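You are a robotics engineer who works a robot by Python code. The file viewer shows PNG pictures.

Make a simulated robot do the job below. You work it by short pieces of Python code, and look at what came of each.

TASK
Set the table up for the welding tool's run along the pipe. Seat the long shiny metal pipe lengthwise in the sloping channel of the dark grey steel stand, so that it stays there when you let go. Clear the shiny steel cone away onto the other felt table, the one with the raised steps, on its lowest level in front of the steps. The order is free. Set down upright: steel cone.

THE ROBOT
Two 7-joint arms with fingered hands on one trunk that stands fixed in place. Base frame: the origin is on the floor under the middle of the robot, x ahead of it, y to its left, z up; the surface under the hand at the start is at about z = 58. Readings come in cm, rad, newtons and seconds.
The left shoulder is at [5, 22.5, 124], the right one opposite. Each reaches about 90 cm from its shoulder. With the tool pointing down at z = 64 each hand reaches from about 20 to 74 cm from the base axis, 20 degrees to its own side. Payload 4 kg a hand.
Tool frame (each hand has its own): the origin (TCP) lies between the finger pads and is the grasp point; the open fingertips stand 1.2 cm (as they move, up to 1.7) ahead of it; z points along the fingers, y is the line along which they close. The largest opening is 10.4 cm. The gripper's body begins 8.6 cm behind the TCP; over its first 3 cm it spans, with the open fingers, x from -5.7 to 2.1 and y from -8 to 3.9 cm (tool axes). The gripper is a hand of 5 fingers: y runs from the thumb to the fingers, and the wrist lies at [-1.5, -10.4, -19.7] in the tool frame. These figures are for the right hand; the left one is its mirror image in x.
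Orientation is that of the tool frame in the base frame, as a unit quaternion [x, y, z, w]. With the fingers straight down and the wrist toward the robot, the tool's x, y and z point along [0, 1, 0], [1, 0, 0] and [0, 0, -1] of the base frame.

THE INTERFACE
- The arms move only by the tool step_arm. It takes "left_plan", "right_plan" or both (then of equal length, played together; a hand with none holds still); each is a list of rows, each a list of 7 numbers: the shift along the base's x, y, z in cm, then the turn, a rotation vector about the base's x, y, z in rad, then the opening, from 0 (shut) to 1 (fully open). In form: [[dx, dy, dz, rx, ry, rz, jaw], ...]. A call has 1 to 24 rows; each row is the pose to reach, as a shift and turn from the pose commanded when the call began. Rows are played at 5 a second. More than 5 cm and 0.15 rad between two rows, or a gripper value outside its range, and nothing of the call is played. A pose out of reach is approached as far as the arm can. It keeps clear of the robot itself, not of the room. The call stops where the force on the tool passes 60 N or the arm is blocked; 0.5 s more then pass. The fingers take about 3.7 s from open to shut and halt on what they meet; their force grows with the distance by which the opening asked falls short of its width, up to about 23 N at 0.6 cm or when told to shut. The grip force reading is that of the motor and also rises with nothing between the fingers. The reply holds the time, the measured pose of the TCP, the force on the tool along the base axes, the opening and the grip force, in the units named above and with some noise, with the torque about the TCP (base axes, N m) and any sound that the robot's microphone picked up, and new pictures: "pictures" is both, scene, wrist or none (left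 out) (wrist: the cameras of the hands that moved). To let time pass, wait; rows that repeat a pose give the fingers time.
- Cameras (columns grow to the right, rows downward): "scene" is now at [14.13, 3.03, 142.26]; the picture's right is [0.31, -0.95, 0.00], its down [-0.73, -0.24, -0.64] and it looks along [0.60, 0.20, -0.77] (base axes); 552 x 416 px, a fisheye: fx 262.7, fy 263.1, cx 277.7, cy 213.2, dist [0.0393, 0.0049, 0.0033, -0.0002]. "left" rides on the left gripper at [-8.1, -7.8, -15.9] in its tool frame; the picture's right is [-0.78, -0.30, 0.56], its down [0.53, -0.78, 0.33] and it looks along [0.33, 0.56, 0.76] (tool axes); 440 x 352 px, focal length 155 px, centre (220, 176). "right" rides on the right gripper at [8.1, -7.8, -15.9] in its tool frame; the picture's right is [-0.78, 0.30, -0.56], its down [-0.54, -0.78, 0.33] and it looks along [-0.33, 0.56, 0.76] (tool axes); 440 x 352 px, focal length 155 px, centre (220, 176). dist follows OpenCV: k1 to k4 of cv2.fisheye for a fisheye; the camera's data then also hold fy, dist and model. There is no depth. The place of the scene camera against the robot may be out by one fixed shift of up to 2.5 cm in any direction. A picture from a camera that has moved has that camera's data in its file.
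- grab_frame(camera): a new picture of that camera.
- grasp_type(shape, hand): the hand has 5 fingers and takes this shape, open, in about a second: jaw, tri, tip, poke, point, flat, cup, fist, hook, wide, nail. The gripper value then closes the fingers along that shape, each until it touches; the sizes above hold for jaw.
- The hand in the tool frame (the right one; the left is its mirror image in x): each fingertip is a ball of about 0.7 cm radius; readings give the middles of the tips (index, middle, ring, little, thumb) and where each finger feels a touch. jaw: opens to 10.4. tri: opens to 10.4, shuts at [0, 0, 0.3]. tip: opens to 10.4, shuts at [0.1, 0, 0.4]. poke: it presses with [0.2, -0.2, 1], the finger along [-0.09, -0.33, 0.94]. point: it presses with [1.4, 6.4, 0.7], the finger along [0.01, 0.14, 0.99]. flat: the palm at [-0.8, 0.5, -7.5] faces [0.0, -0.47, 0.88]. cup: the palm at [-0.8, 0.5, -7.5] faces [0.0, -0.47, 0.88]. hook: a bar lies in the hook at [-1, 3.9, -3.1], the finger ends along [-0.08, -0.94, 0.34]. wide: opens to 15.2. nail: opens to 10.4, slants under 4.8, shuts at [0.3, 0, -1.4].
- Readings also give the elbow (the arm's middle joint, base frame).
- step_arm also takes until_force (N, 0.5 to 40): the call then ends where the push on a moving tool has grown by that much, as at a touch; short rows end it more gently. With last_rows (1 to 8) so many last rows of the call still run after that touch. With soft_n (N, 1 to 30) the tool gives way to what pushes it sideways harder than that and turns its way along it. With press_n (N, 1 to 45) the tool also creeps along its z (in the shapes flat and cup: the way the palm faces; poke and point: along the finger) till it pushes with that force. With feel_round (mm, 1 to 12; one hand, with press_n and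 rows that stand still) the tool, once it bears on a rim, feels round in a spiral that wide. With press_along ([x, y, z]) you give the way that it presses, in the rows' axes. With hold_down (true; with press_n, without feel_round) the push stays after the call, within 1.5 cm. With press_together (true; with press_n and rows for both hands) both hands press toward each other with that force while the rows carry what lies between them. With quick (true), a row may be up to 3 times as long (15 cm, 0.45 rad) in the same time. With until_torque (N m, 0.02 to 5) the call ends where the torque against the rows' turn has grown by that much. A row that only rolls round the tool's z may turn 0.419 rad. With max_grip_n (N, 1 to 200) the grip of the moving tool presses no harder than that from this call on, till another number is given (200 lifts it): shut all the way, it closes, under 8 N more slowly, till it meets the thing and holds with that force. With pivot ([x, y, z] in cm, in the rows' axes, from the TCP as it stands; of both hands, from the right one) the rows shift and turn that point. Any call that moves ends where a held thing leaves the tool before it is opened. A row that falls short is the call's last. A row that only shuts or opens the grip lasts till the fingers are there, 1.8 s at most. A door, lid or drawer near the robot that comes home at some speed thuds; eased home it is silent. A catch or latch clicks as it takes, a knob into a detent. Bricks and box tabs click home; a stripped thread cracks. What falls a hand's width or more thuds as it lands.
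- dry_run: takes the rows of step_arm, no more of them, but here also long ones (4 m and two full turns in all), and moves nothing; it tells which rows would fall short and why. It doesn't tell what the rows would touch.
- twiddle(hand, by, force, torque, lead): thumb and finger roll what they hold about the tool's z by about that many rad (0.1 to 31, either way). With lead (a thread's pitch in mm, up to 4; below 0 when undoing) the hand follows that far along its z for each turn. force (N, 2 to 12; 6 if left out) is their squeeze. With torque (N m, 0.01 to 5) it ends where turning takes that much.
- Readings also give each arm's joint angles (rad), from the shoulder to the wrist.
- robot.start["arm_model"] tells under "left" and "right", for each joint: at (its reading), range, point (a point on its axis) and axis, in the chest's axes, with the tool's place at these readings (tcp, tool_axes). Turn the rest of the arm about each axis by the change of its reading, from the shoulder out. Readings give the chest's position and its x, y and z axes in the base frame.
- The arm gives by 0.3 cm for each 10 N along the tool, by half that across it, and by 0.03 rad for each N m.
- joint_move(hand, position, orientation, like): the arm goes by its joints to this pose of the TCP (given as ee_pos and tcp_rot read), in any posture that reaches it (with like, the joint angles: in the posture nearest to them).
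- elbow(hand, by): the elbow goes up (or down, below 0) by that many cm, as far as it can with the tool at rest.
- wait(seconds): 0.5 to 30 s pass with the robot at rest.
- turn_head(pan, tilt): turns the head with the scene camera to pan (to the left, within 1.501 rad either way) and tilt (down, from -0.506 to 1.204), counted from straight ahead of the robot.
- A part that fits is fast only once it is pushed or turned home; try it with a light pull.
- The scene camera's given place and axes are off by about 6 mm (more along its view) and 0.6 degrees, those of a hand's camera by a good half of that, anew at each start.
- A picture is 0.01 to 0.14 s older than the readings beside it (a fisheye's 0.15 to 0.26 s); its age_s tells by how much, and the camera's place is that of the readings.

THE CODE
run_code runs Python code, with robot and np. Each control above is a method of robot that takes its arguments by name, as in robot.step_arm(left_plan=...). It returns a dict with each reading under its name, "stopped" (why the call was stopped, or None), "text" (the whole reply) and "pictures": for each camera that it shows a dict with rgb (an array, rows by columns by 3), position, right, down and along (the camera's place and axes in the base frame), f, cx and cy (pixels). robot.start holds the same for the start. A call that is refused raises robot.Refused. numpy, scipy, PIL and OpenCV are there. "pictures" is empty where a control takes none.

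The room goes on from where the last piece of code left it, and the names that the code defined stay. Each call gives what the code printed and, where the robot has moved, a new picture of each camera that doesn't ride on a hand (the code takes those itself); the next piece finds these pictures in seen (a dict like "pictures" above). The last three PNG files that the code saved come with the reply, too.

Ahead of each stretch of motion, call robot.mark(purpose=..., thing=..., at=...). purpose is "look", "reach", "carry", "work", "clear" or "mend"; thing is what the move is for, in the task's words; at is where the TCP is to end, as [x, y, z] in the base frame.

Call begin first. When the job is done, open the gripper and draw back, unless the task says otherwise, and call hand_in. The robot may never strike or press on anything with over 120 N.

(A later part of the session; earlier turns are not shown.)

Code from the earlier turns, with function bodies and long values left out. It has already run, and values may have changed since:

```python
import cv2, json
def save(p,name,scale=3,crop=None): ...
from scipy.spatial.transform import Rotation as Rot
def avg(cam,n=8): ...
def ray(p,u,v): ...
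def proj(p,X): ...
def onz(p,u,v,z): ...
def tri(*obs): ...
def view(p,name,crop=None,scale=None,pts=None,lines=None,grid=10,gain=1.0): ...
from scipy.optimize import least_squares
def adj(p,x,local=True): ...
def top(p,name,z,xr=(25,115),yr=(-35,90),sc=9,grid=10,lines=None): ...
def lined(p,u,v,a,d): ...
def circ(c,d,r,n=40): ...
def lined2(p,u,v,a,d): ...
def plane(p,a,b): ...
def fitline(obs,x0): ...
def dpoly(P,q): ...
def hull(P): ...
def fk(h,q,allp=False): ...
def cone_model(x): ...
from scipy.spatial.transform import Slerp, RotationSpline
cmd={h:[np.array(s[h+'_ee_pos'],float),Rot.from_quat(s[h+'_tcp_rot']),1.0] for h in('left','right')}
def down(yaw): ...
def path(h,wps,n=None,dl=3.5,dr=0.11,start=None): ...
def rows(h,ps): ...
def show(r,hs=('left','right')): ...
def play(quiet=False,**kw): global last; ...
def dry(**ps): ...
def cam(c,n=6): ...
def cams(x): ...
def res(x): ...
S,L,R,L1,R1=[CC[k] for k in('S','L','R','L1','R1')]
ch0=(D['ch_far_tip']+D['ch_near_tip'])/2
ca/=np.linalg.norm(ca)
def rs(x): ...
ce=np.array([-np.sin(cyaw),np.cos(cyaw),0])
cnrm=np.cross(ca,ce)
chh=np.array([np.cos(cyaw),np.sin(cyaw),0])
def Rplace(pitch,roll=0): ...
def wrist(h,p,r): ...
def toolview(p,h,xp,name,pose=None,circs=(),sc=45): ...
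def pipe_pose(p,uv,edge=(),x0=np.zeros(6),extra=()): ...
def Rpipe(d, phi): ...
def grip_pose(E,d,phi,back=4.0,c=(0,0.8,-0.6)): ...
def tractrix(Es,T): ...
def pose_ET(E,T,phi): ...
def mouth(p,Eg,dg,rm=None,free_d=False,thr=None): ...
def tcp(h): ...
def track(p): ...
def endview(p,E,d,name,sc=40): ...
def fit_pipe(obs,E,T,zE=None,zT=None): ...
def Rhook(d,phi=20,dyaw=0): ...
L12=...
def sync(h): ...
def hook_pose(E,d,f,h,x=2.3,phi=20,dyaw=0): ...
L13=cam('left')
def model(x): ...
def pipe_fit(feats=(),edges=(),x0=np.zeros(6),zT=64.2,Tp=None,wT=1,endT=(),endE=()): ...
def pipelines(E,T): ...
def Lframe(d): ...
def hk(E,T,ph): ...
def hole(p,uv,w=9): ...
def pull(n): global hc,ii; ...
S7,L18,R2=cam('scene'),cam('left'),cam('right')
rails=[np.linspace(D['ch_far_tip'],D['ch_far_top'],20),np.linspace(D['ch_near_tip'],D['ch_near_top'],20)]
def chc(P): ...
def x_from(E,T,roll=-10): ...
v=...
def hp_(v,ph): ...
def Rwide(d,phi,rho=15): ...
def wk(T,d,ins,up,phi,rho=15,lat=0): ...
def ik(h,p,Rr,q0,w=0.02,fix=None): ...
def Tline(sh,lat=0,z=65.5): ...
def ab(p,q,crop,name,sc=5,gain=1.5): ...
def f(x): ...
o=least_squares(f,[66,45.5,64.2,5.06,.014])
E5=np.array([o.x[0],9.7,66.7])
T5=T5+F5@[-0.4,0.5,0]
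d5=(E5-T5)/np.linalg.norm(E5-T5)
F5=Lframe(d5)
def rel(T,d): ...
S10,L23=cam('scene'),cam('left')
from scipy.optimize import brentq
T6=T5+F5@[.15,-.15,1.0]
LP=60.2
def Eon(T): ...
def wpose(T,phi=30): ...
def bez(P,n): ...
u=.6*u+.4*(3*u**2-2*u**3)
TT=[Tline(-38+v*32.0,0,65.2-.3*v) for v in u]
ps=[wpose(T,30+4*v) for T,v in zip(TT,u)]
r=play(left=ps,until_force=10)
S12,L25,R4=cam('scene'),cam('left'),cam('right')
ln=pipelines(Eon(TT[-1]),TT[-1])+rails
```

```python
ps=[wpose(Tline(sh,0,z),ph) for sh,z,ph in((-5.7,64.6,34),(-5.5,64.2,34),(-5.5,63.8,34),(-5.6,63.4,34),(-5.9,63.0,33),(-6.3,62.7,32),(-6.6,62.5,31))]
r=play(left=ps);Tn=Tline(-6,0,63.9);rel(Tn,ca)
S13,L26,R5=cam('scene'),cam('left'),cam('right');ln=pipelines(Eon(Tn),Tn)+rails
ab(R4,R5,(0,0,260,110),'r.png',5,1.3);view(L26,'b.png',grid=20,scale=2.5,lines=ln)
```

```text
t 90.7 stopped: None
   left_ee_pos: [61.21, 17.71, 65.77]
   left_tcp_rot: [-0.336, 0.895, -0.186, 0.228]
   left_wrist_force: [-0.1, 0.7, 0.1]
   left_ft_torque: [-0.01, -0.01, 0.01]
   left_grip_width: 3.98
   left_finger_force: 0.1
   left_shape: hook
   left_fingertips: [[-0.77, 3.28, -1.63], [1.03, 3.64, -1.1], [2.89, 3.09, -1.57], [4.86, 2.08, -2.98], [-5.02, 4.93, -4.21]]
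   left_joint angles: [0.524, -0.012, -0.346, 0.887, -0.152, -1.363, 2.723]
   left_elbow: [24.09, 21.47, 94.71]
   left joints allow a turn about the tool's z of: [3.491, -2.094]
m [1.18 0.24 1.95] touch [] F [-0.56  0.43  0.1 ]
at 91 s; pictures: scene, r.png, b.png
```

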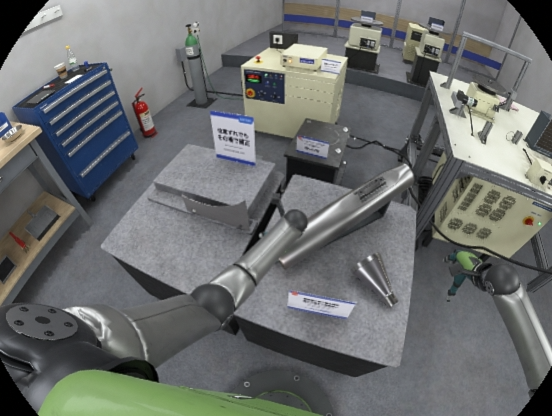

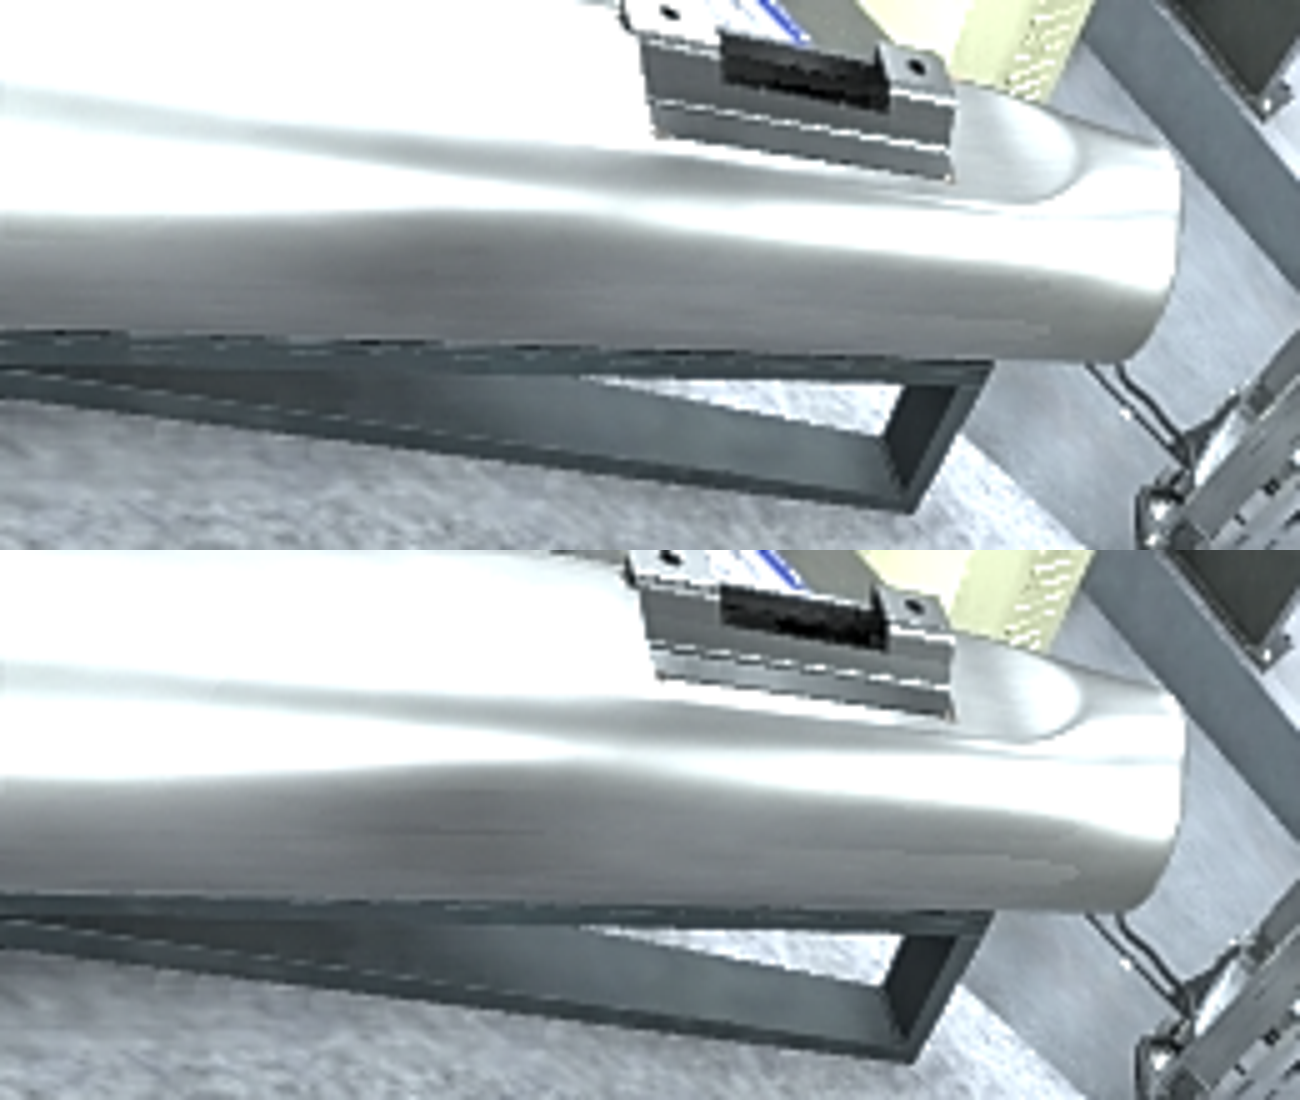

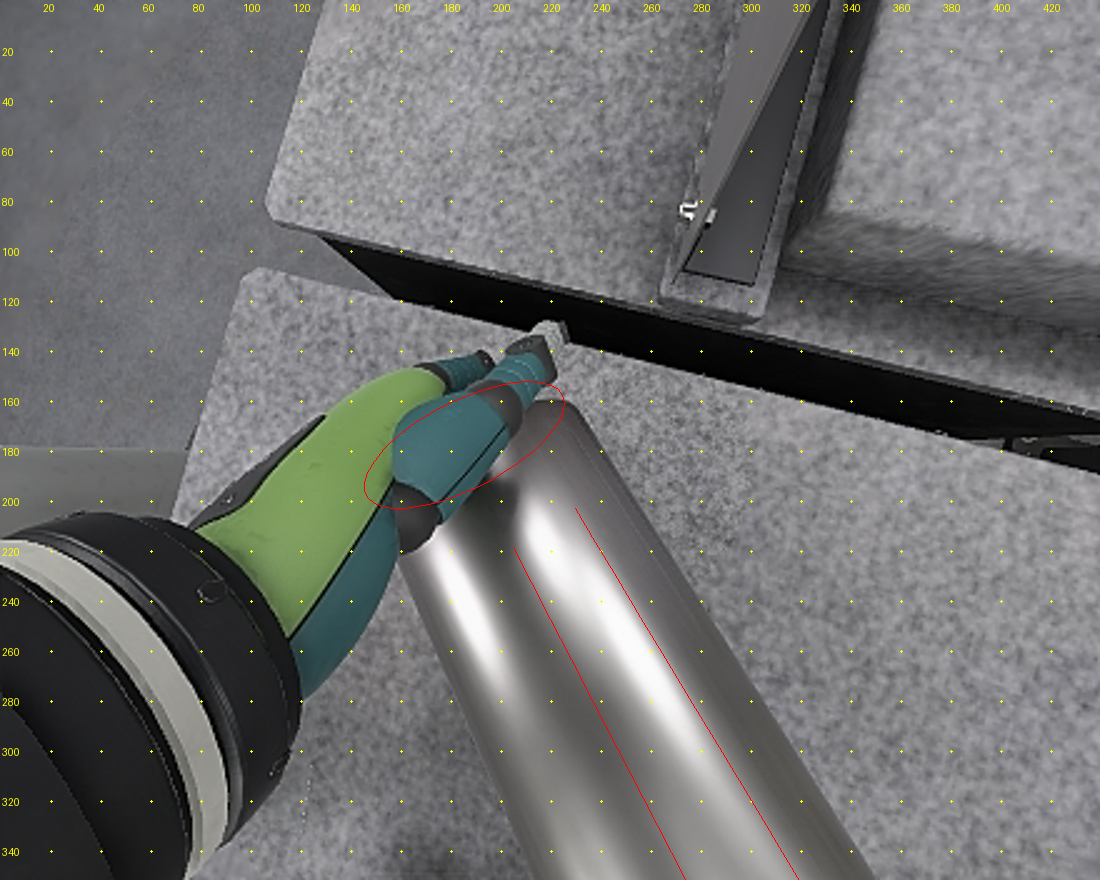

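```python
view(R5,'a.png',(65,112,160,222),scale=10)
view(L13,'b.png',(38,0,118,100),scale=10,gain=1.3)
view(L18,'r.png',(135,0,230,72),scale=10,gain=1.3)
```

```text
at 91 s; pictures: a.png, b.png, r.png
```

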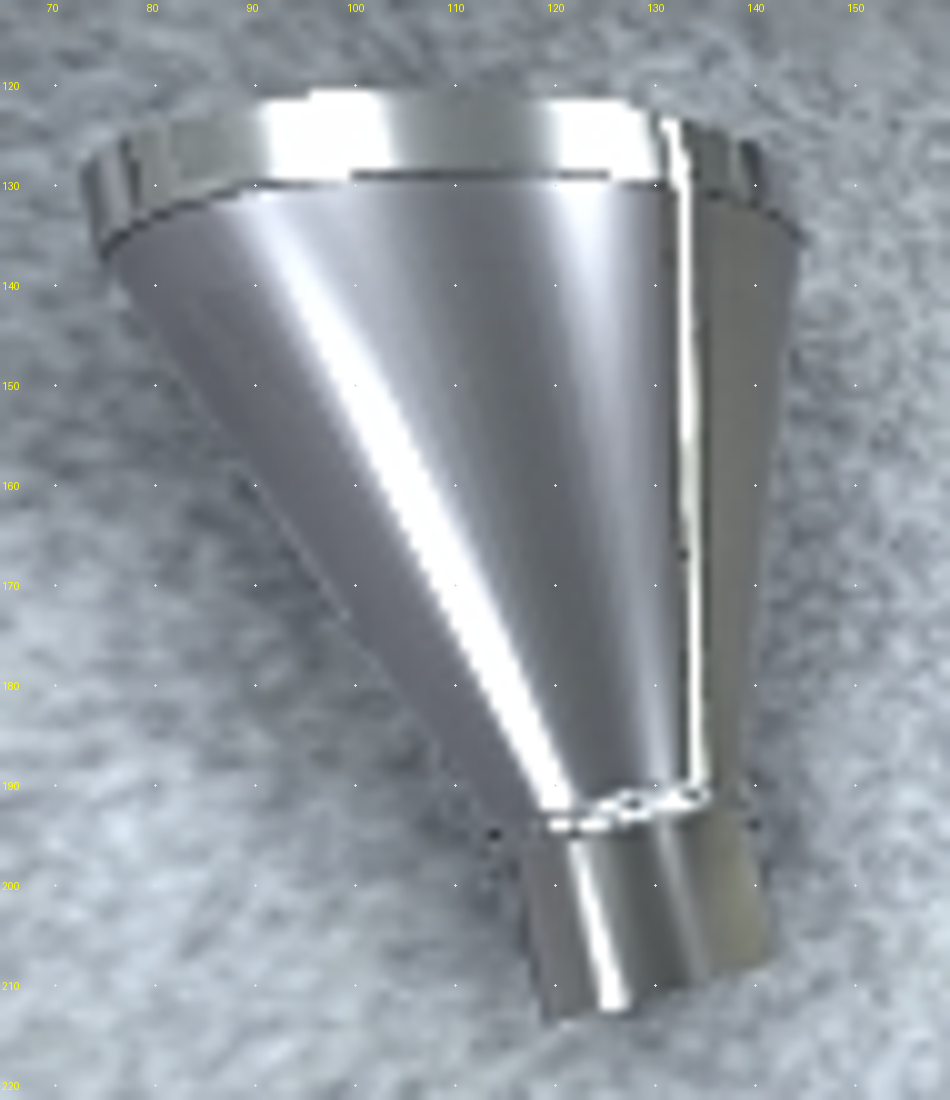

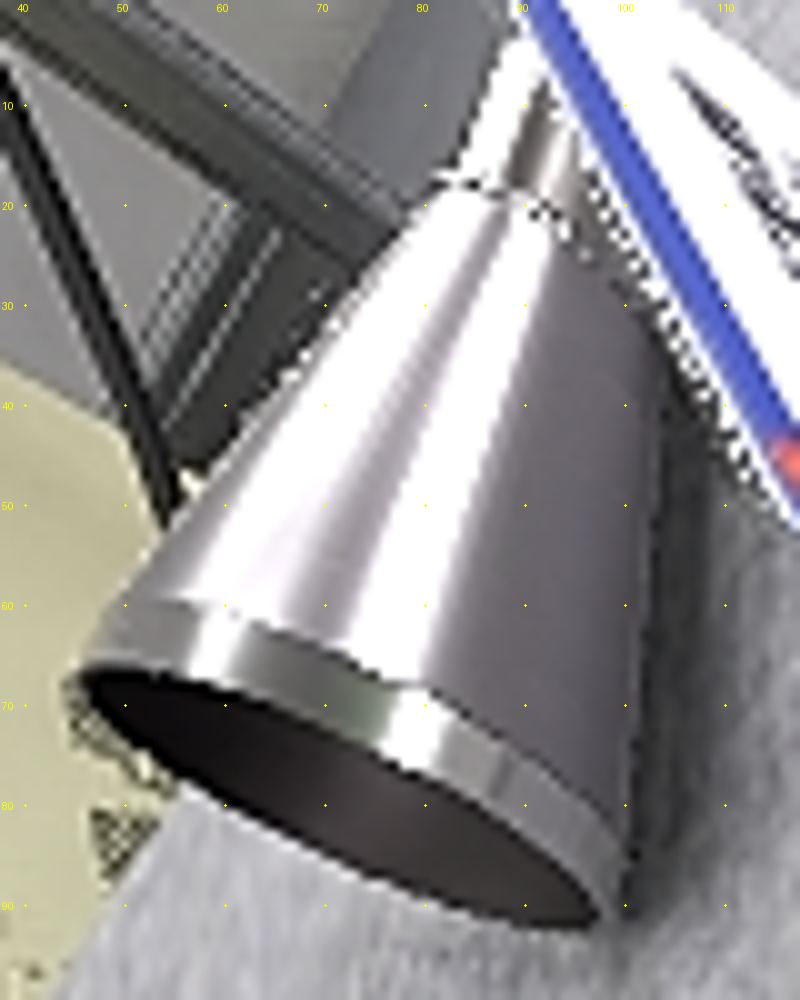

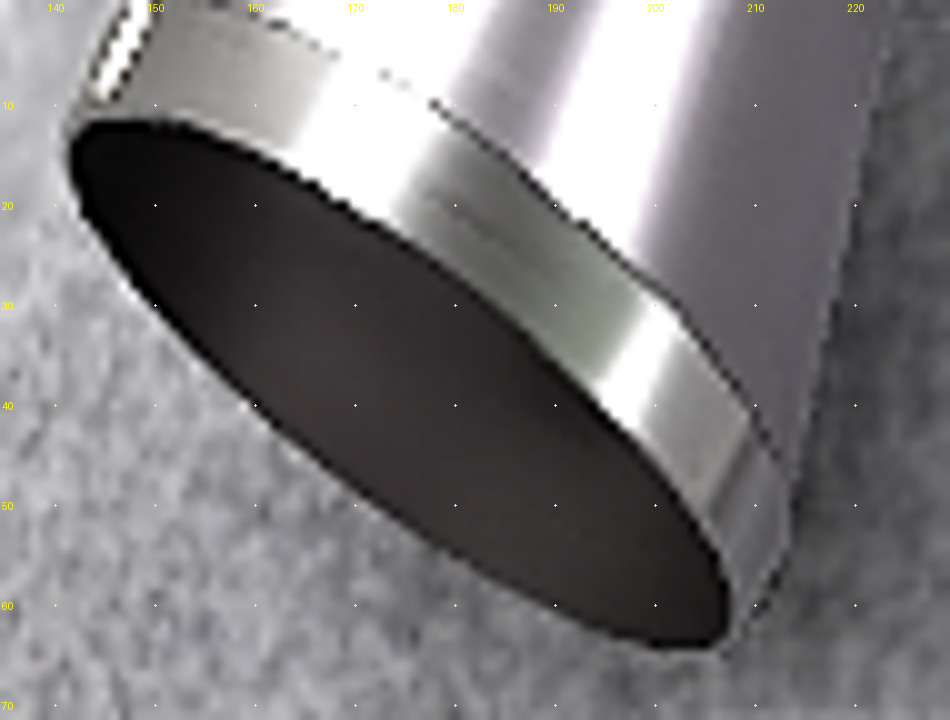

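```python
R5c=dict(R1,rgb=R5['rgb'])
rim=[(L18,[(141.3,14),(150,11.3),(170,20),(185,31),(200,46),(207.8,59),(204,64.5),(190,61.3),(170,48.5),(150,30),(143,21)]),
(L13,[(45.3,67),(55,66.6),(70,72.2),(85,79.8),(97.5,91),(90,92.3),(72,87),(55,77.5)]),
(L12,[(106,108.5),(113,107.3),(130,112),(144.3,122),(138,122.8),(120,117.3)]),
(R,[(171,264),(180,266.8),(190,267.5),(200,267.3),(210,266),(192,257),(180,259)]),
(R5c,[(73,128.5),(82,123.7),(96,120.6),(110,120),(126,121.5),(140,126)])]
def nrm(y,p):return np.array([np.cos(y)*np.cos(p),np.sin(y)*np.cos(p),np.sin(p)])
def ell(c,n,a,b,N=120):
    e=np.cross([0,0,1],n);e/=np.linalg.norm(e);u=np.cross(n,e);t=np.linspace(0,2*np.pi,N);return c+a*np.outer(np.cos(t),e)+b*np.outer(np.sin(t),u)
def sd(P,q):return dpoly(P,np.array(q))*np.sign(cv2.pointPolygonTest(P.astype(np.float32),(float(q[0]),float(q[1])),False)+1e-9)
for el in(1,0):
    f=lambda x:[sd(P,q) for p,E in rim for P in [hull(proj(p,ell(x[:3],nrm(x[3],x[4]),x[5],x[5]+el*x[6])))] for q in E]
    o=least_squares(f,[64,-11.8,63.5,np.radians(-135),-.1,5.8,0]);print(o.x,np.degrees(o.x[3:5]),np.sqrt(np.mean(o.fun**2)))
    if el: rimx=o.x
neck=[(R5c,(0,1),[(116.7,198),(118.3,211),(139.8,195),(142.3,205)]),(R5c,(1,),[(126,212.5),(135,209.7)]),(R,(0,1),[(183.5,349),(204.5,349)]),(R,(0,),[(190,344),(196,344.5)]),
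(L12,(0,1),[(136,63),(138.3,56.5),(151.5,69)]),(L12,(1,),[(141,54.2),(146,56)]),(L12,(0,),[(136,65.5),(141,67.5)]),(L13,(0,1),[(83.5,15),(87.5,5.5)]),(L13,(0,),[(86,18),(92,20.5)]),(S,(1,),[(392,306),(395,303.7),(397.3,301)])]
def f(x):
    n=nrm(x[3],x[4]);cs=[x[:3]-n*x[6]/2,x[:3]+n*x[6]/2];r=[]
    for p,ids,E in neck:
        P=hull(np.vstack([proj(p,circ(cs[i],n,x[5],60)) for i in ids]));r+=[sd(P,q) for q in E]
    return r
o=least_squares(f,[52.3,-23.5,61,np.radians(-135),-.15,2.2,4]);print(o.x,np.degrees(o.x[3:5]),o.fun);nk=o.x
cN=nk[:3];nN=nrm(*nk[3:5]);cB=rimx[:3];nB=nrm(*rimx[3:5]);v=cN-cB;print(np.linalg.norm(v),v@nB,v-nB*(v@nB),np.degrees(np.arctan2(v[1],v[0])))
ln=[ell(cB,nB,rimx[5],rimx[5]+rimx[6]),circ(cN-nN*nk[6]/2,nN,nk[5]),circ(cN+nN*nk[6]/2,nN,nk[5])];print([l[:,2].min() for l in ln])
view(R5c,'a.png',(65,112,160,222),scale=7,lines=ln);view(L12,'b.png',(95,40,170,135),scale=8,lines=ln)
```

```text
[ 64.05 -12.06  62.92  -2.35  -0.12   6.36  -1.76] [-134.62   -6.99] 0.5552102727694948
Traceback (most recent call last):
  File "code56", line 14, in <module>
    o=least_squares(f,[64,-11.8,63.5,np.radians(-135),-.1,5.8,0]);print(o.x,np.degrees(o.x[3:5]),np.sqrt(np.mean(o.fun**2)))
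  File "code56", line 13, in <lambda>
    f=lambda x:[sd(P,q) for p,E in rim for P in [hull(proj(p,ell(x[:3],nrm(x[3],x[4]),x[5],x[5]+el*x[6])))] for q in E]
                                                 ~~~~^^^^^^^^^^^^^^^^^^^^^^^^^^^^^^^^^^^^^^^^^^^^^^^^^^^^^
  File "code8", line 11, in hull
    def hull(P): h=ConvexHull(P).vertices;return P[np.r_[h,h[0]]]
                   ~~~~~~~~~~^^^
ValueError: Points cannot contain NaN
at 91 s; pictures: none, as the robot has not moved
```

```python
neck=[(R5c,(0,1),[(116.7,198),(118.3,211),(139.8,195),(142.3,205)]),(R5c,(1,),[(126,212.5),(135,209.7)]),(R,(0,1),[(183.5,349),(204.5,349)]),(R,(0,),[(190,344),(196,344.5)]),
(L12,(0,1),[(136,63),(138.3,56.5),(151.5,69)]),(L12,(1,),[(141,54.2),(146,56)]),(L12,(0,),[(136,65.5),(141,67.5)]),(L13,(0,1),[(83.5,15),(87.5,5.5)]),(L13,(0,),[(86,18),(92,20.5)]),(S,(1,),[(392,306),(395,303.7),(397.3,301)])]
def f(x):
    n=nrm(x[3],x[4]);cs=[x[:3]-n*x[6]/2,x[:3]+n*x[6]/2];r=[]
    for p,ids,E in neck:
        P=hull(np.vstack([proj(p,circ(cs[i],n,x[5],60)) for i in ids]));r+=[sd(P,q) for q in E]
    return r
x0=np.array([52.3,-23.5,61,np.radians(-135),-.15,2.2,4])
o=least_squares(lambda z:f(x0+z),np.zeros(7));nk=x0+o.x;print(nk,np.degrees(nk[3:5]),o.fun)
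cN=nk[:3];nN=nrm(*nk[3:5]);cB=rimx[:3];nB=nrm(*rimx[3:5]);v=cN-cB;print(np.linalg.norm(v),v@nB,v-nB*(v@nB),np.degrees(np.arctan2(v[1],v[0])))
ln=[ell(cB,nB,rimx[5],rimx[5]+rimx[6]),circ(cN-nN*nk[6]/2,nN,nk[5]),circ(cN+nN*nk[6]/2,nN,nk[5])];print([l[:,2].min() for l in ln])
view(R5c,'a.png',(65,112,160,222),scale=7,lines=ln);view(L12,'b.png',(95,40,170,135),scale=8,lines=ln)
```

```text
[ 52.54 -23.97  60.47  -2.36  -0.17   2.21   3.82] [-135.03   -9.67] [ 0.27 -1.01 -0.02 -0.23 -0.05 -0.36  0.35 -0.53  0.41  0.19  0.26 -0.11  0.68 -0.7  -0.71 -0.66 -0.35  0.62  0.38  0.35 -0.45  0.25  0.31 -0.96]
16.74285639765249 16.736793952398756 [ 0.16 -0.09 -0.41] -133.99352585871156
[np.float64(58.353425793788624), np.float64(58.61348308896541), np.float64(57.97106820950556)]
at 91 s; pictures: a.png, b.png
```

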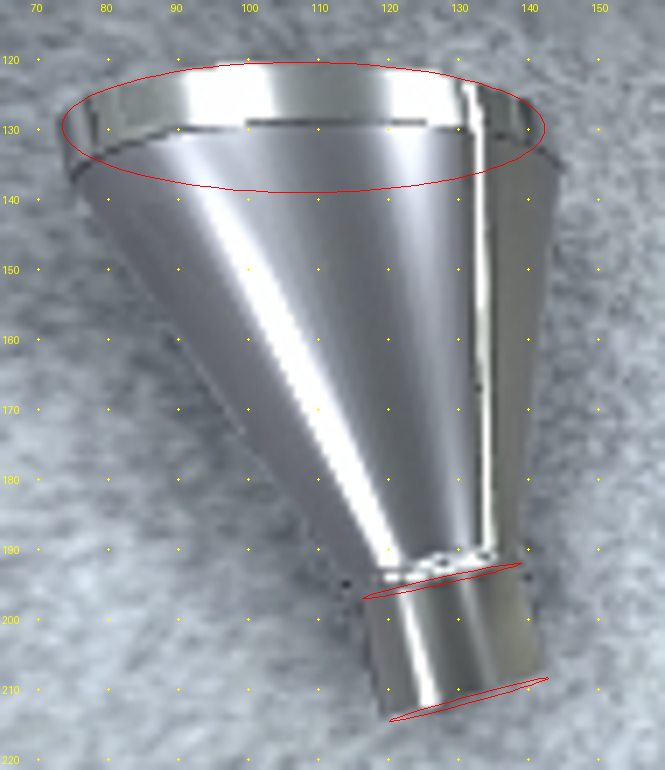

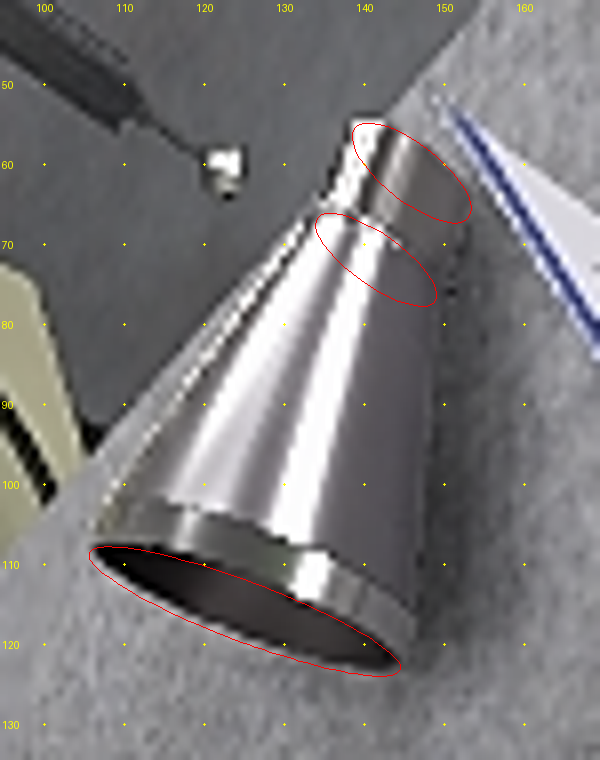

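```python
cN=np.array([52.6,-23.9,60.5]);hC=nrm(np.radians(45.7),0);RC=down(-44.3)
p_,R_,_=cmd['left']
robot.mark(purpose='clear',thing='long shiny metal pipe',at=list(map(float,p_-ca*4.5)))
r=play(left=path('left',[(p_-ca*4.2,R_,1)],n=4),quiet=True);print(r['stopped'],r['left_wrist_force'],r.get('left_touch'))
robot.mark(purpose='reach',thing='shiny steel cone',at=list(map(float,cN)))
r=robot.grasp_type(shape='tip',hand='right');last=r;show(r,('right',));sync('right')
p_,R_,_=cmd['left'];sl=Slerp([0,.5,1],Rot.concatenate([R_,down(60),down(-15)]))
pl=path('left',[(p_-chh*2.5+[0,0,7],sl(.05),1),([52,22,80],sl(.35),1),([50,17,86],sl(1),1)],n=26)
prr=path('right',[(cN+[0,0,8],RC,.8)],n=26)
r=play(left=pl,right=prr)
S14,R6=cam('scene'),cam('right')
view(R6,'r.png',grid=20,scale=2.8,lines=ln);view(S14,'a.png',(230,140,440,320),lines=rails)
```

```text
None [-0.5, -0.2, -0.1] None
t 92.9 stopped: None
   right_ee_pos: [51.62, -32.93, 83.73]
   right_tcp_rot: [0.707, 0.708, 0.001, 0.001]
   right_wrist_force: [0.2, -0.6, 0.1]
   right_ft_torque: [0.03, -0.01, 0.0]
   right_grip_width: 10.34
   right_finger_force: 0.1
   right_shape: tip
   right_fingertips: [[0.11, 5.84, 0.27], [-0.92, -0.29, -4.26], [-2.48, -0.87, -4.96], [-3.56, -0.84, -5.51], [0.08, -5.86, 0.22]]
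   right_joint angles: [0.229, 0.913, -0.457, 1.885, 0.565, -1.07, 0.606]
   right_elbow: [11.68, -49.75, 102.7]
sync [-0.38  0.07 -0.27] [0.0, -0.003, 0.001]
t 99.1 stopped: None
   left_ee_pos: [49.92, 17.02, 86.08]
   left_tcp_rot: [0.792, 0.61, 0.007, 0.0]
   left_wrist_force: [-0.1, 0.6, 0.5]
   left_ft_torque: [-0.02, -0.01, 0.0]
   left_grip_width: 3.98
   left_finger_force: 0.0
   left_shape: hook
   left_fingertips: [[-0.84, 3.35, -1.65], [1.03, 3.64, -1.1], [2.89, 3.09, -1.57], [4.71, 2.0, -2.97], [-5.02, 4.93, -4.21]]
   left_joint angles: [0.545, 0.803, -0.892, 2.023, 0.489, -1.196, 0.735]
   left_elbow: [19.24, 46.74, 102.63]
   right_ee_pos: [52.61, -24.0, 68.52]
   right_tcp_rot: [0.921, 0.39, 0.0, -0.001]
   right_wrist_force: [-0.9, 0.6, 0.8]
   right_ft_torque: [-0.02, 0.0, 0.02]
   right_grip_width: 8.38
   right_finger_force: 0.1
   right_shape: tip
   right_fingertips: [[0.03, 4.81, 0.42], [-0.93, -0.35, -4.67], [-2.54, -0.61, -5.52], [-3.66, -0.78, -6.19], [0.03, -5.03, 0.29]]
   right_joint angles: [0.236, 0.316, -0.548, 1.471, -0.236, -1.34, 1.34]
   right_elbow: [14.52, -32.29, 91.83]
   left joints allow a turn about the tool's z of: [3.665, -1.571]
   right joints allow a turn about the tool's z of: [2.269, -3.491]
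at 99 s; pictures: scene, r.png, a.png
```

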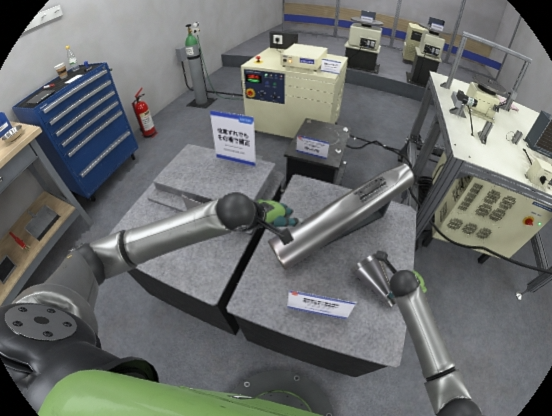

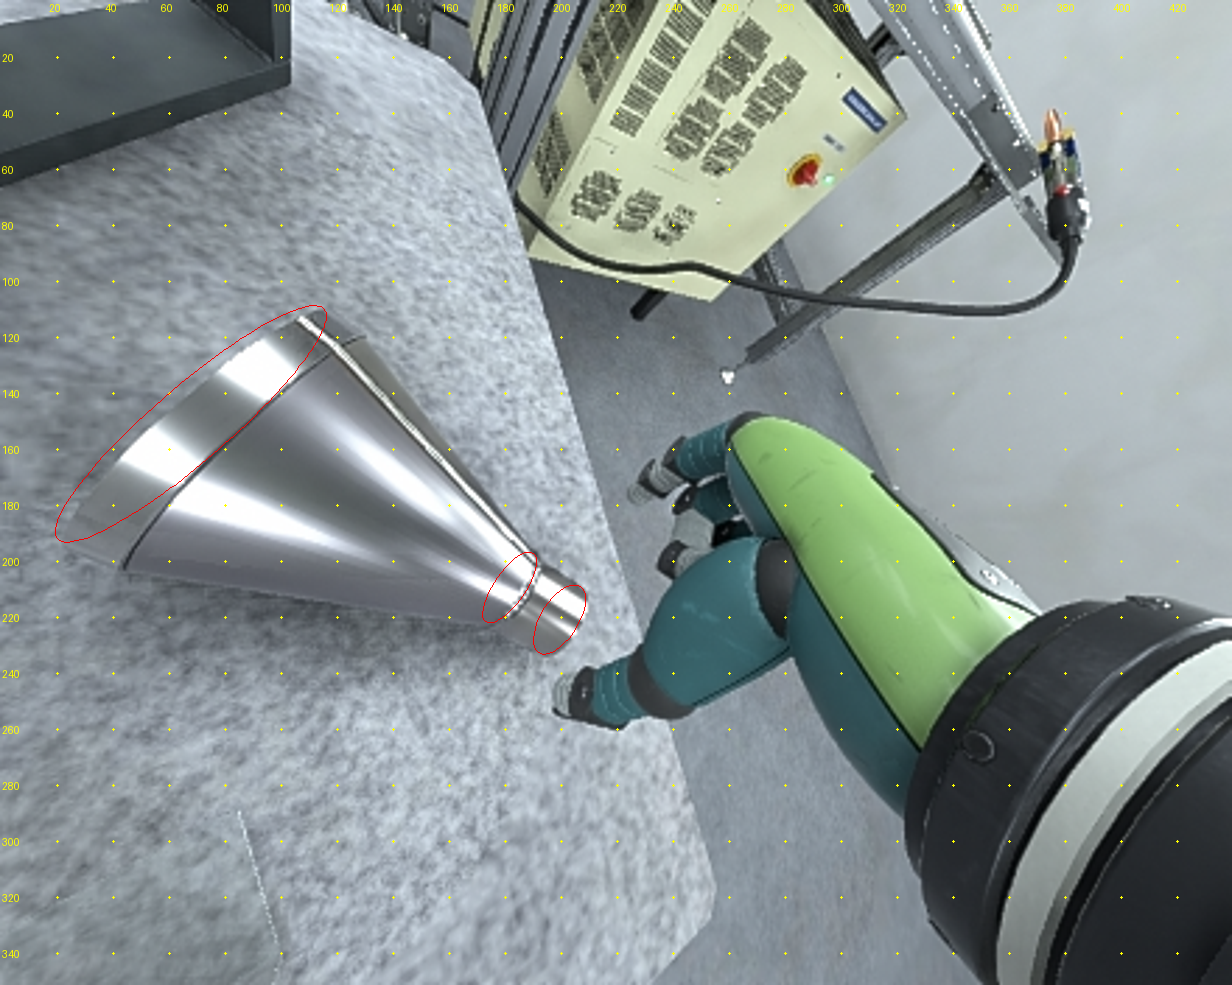

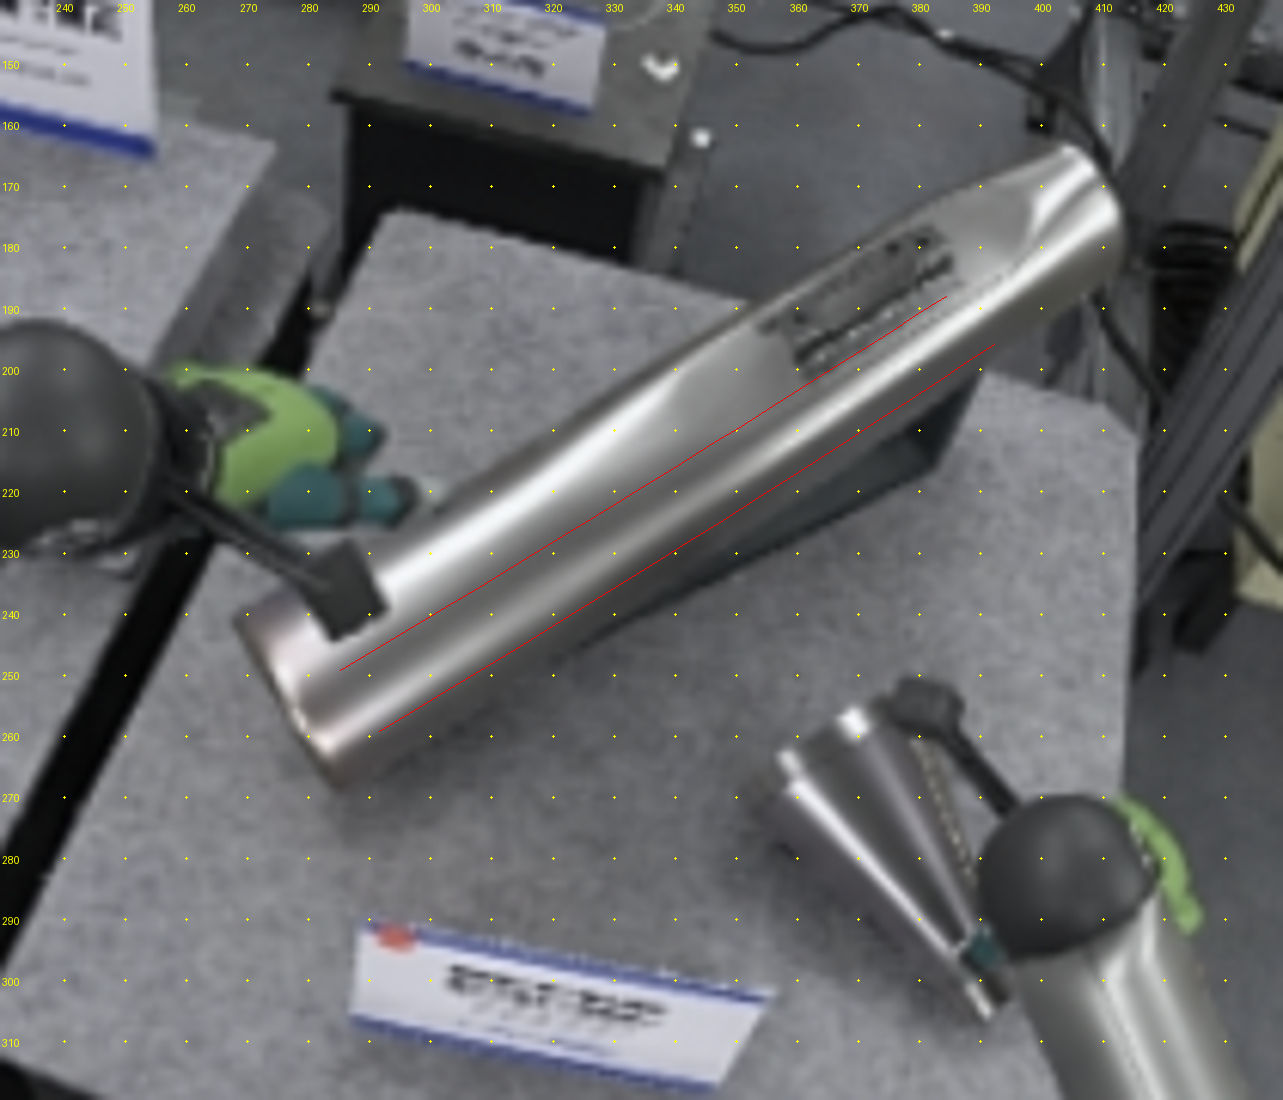

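```python
gC=cN+[0,0,0.25]
r=play(right=path('right',[(gC+[0,0,1.5],RC,.68)],dl=2),quiet=True)
r=play(right=path('right',[(gC,RC,.66)],n=3),until_force=4)
R7=cam('right');view(R7,'a.png',(150,130,300,280),lines=ln,scale=6)
if r['stopped'] is None:
    r=play(right=[(gC,RC,0.0)]*2)
    R8=cam('right');view(R8,'r.png',(150,130,300,280),lines=ln,scale=6)
```

```text
t 101.5 stopped: None
   right_ee_pos: [52.69, -23.9, 60.85]
   right_tcp_rot: [0.921, 0.39, 0.0, -0.001]
   right_wrist_force: [-0.4, 0.3, -0.3]
   right_ft_torque: [0.03, 0.03, -0.01]
   right_grip_width: 6.91
   right_finger_force: 0.1
   right_shape: tip
   right_fingertips: [[-0.02, 4.14, 0.33], [-0.93, -0.35, -4.67], [-2.54, -0.61, -5.52], [-3.54, -0.8, -6.22], [0.04, -4.28, 0.21]]
   right_joint angles: [0.255, 0.244, -0.569, 1.185, -0.314, -1.122, 1.435]
   right_elbow: [15.29, -29.87, 91.39]
   right joints allow a turn about the tool's z of: [1.222, -1.222]
t 103.9 stopped: None
   right_ee_pos: [52.67, -23.94, 60.8]
   right_tcp_rot: [0.92, 0.392, -0.002, 0.0]
   right_wrist_force: [-0.8, -0.5, 0.4]
   right_mean force: [-0.03, -0.14, 0.17]
   right_ft_torque: [0.1, 0.04, 0.13]
   right_grip_width: 3.36
   right_finger_force: 22.8
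   right_shape: tip
   right_fingertips: [[0.24, 2.14, 0.4], [-0.88, -0.33, -5.61], [-2.37, -0.76, -6.31], [-3.59, -0.74, -6.95], [-0.01, -3.03, 0.31]]
   right_touch: [[0.25, 1.83, 0.37], -, -, -, [-0.05, -2.69, 0.27]]
   right_joint angles: [0.257, 0.244, -0.569, 1.183, -0.314, -1.122, 1.433]
   right_elbow: [15.29, -29.87, 91.39]
   right joints allow a turn about the tool's z of: [1.222, -1.222]
at 104 s; pictures: scene, a.png, r.png
```

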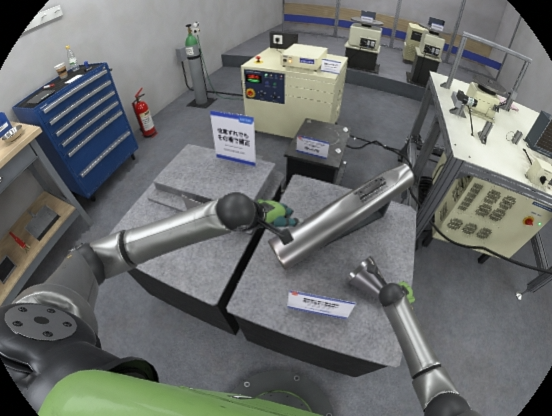

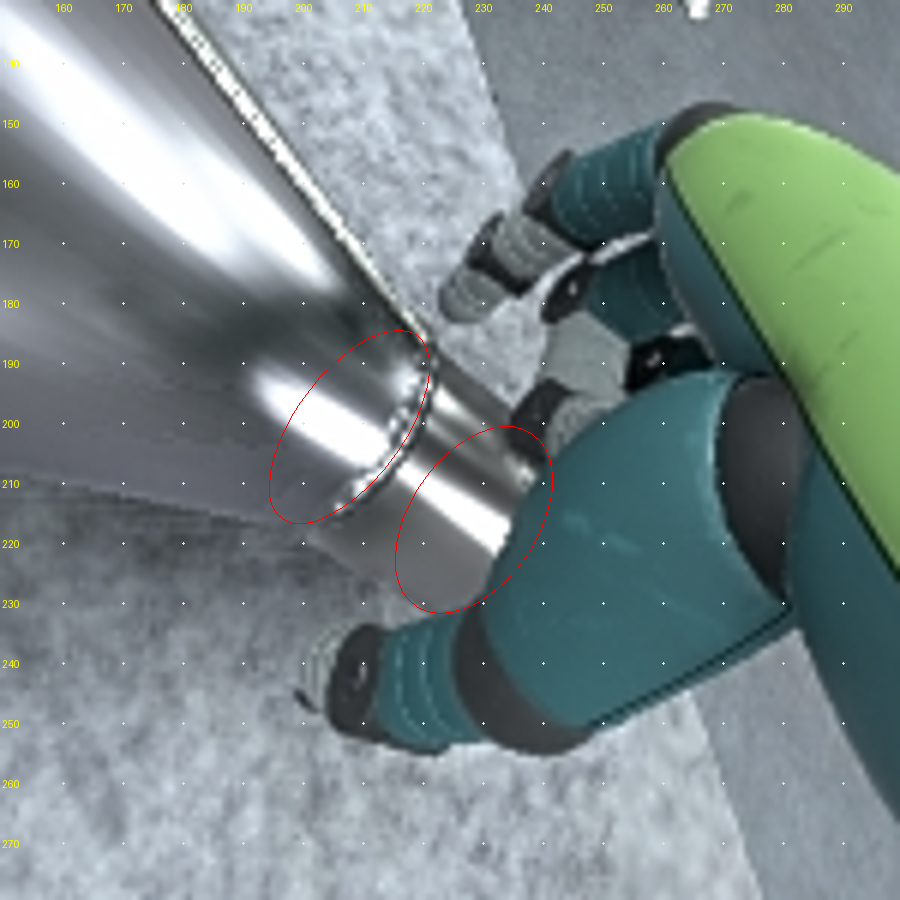

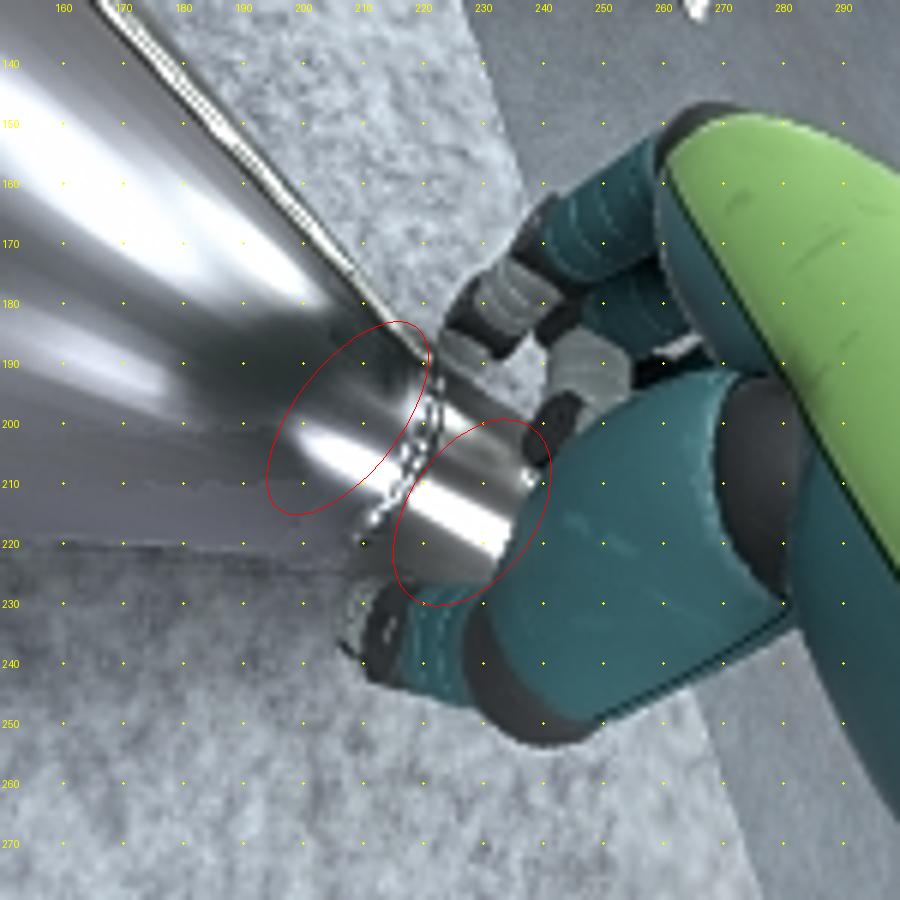

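```python
R9=cam('right');S15=cam('scene');L27=cam('left')
view(R9,'r.png',grid=20,scale=2.8,lines=ln);view(S15,'a.png',(330,235,420,320),lines=ln,scale=9);view(L27,'b.png',grid=20,scale=2.8,lines=ln)
```

```text
at 104 s; pictures: r.png, a.png, b.png
```

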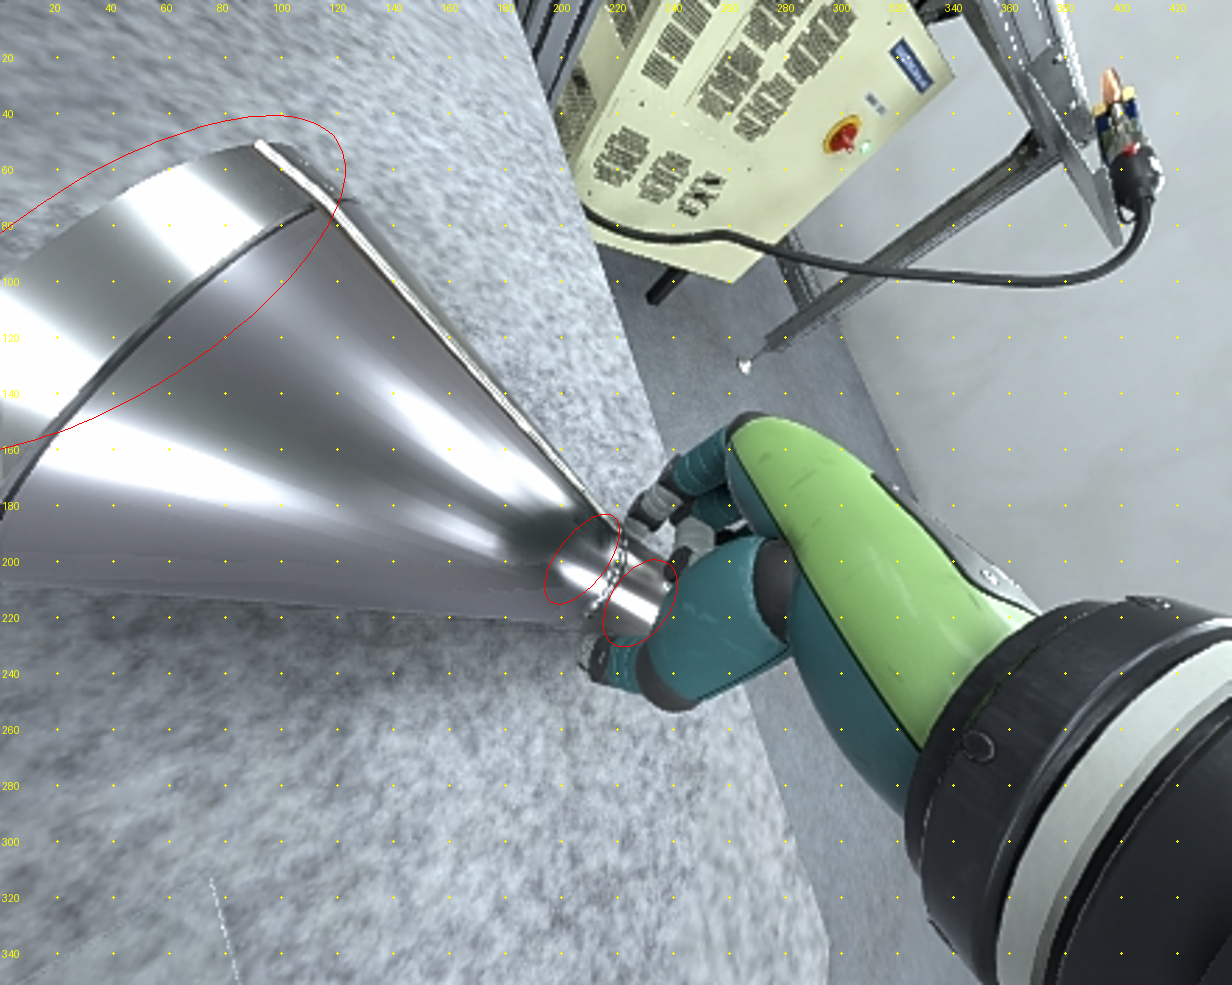

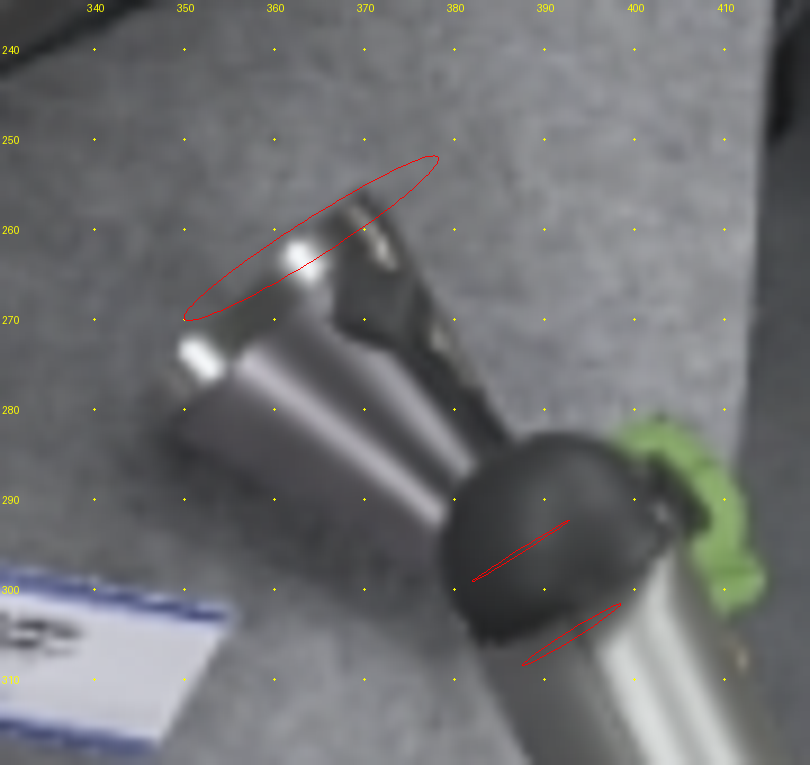

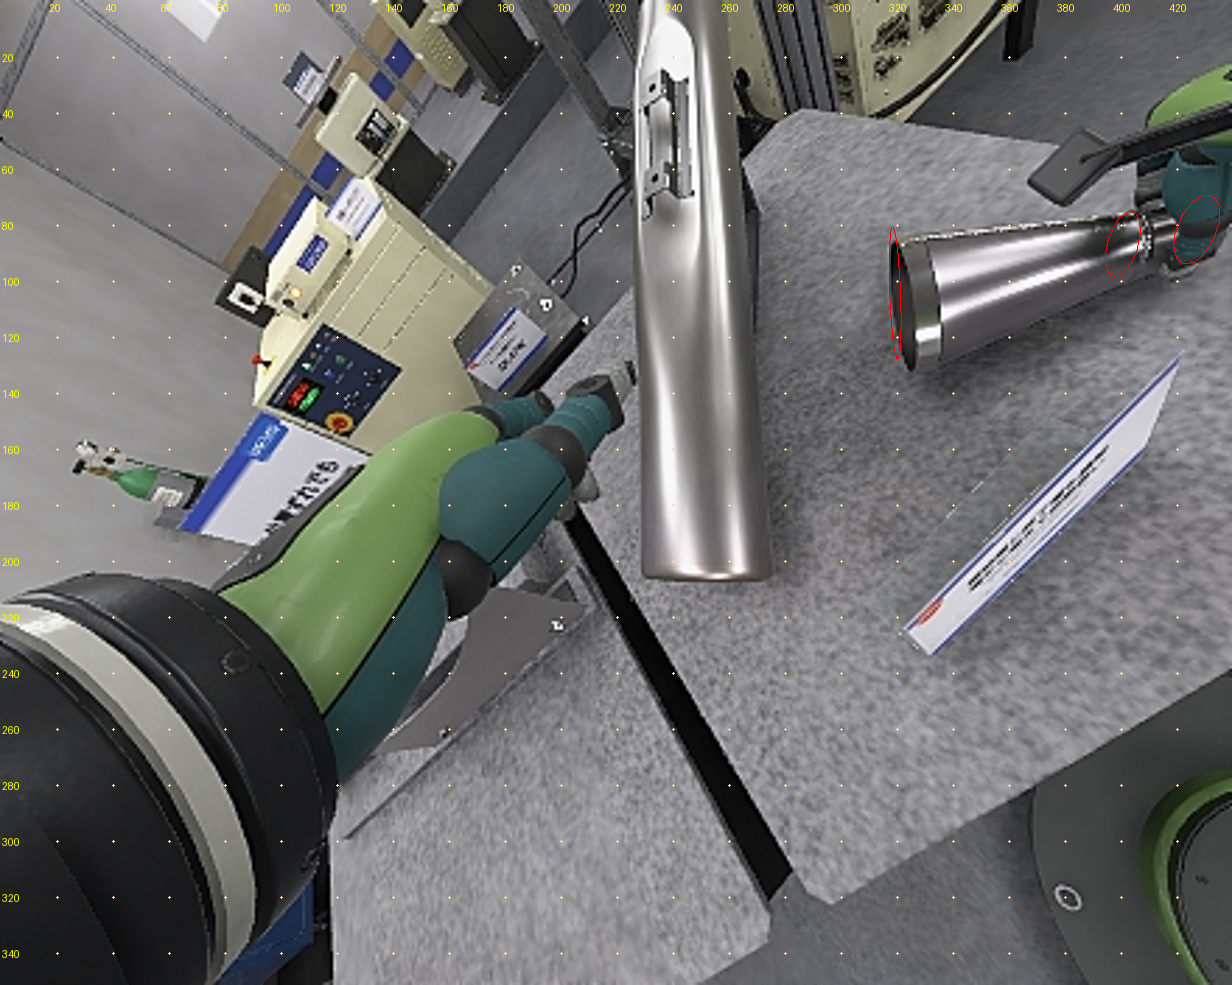

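```python
view(L27,'b.png',(305,60,440,145),scale=9,gain=1.2);view(R9,'r.png',(190,170,260,250),scale=12)
```

```text
at 104 s; pictures: b.png, r.png
```

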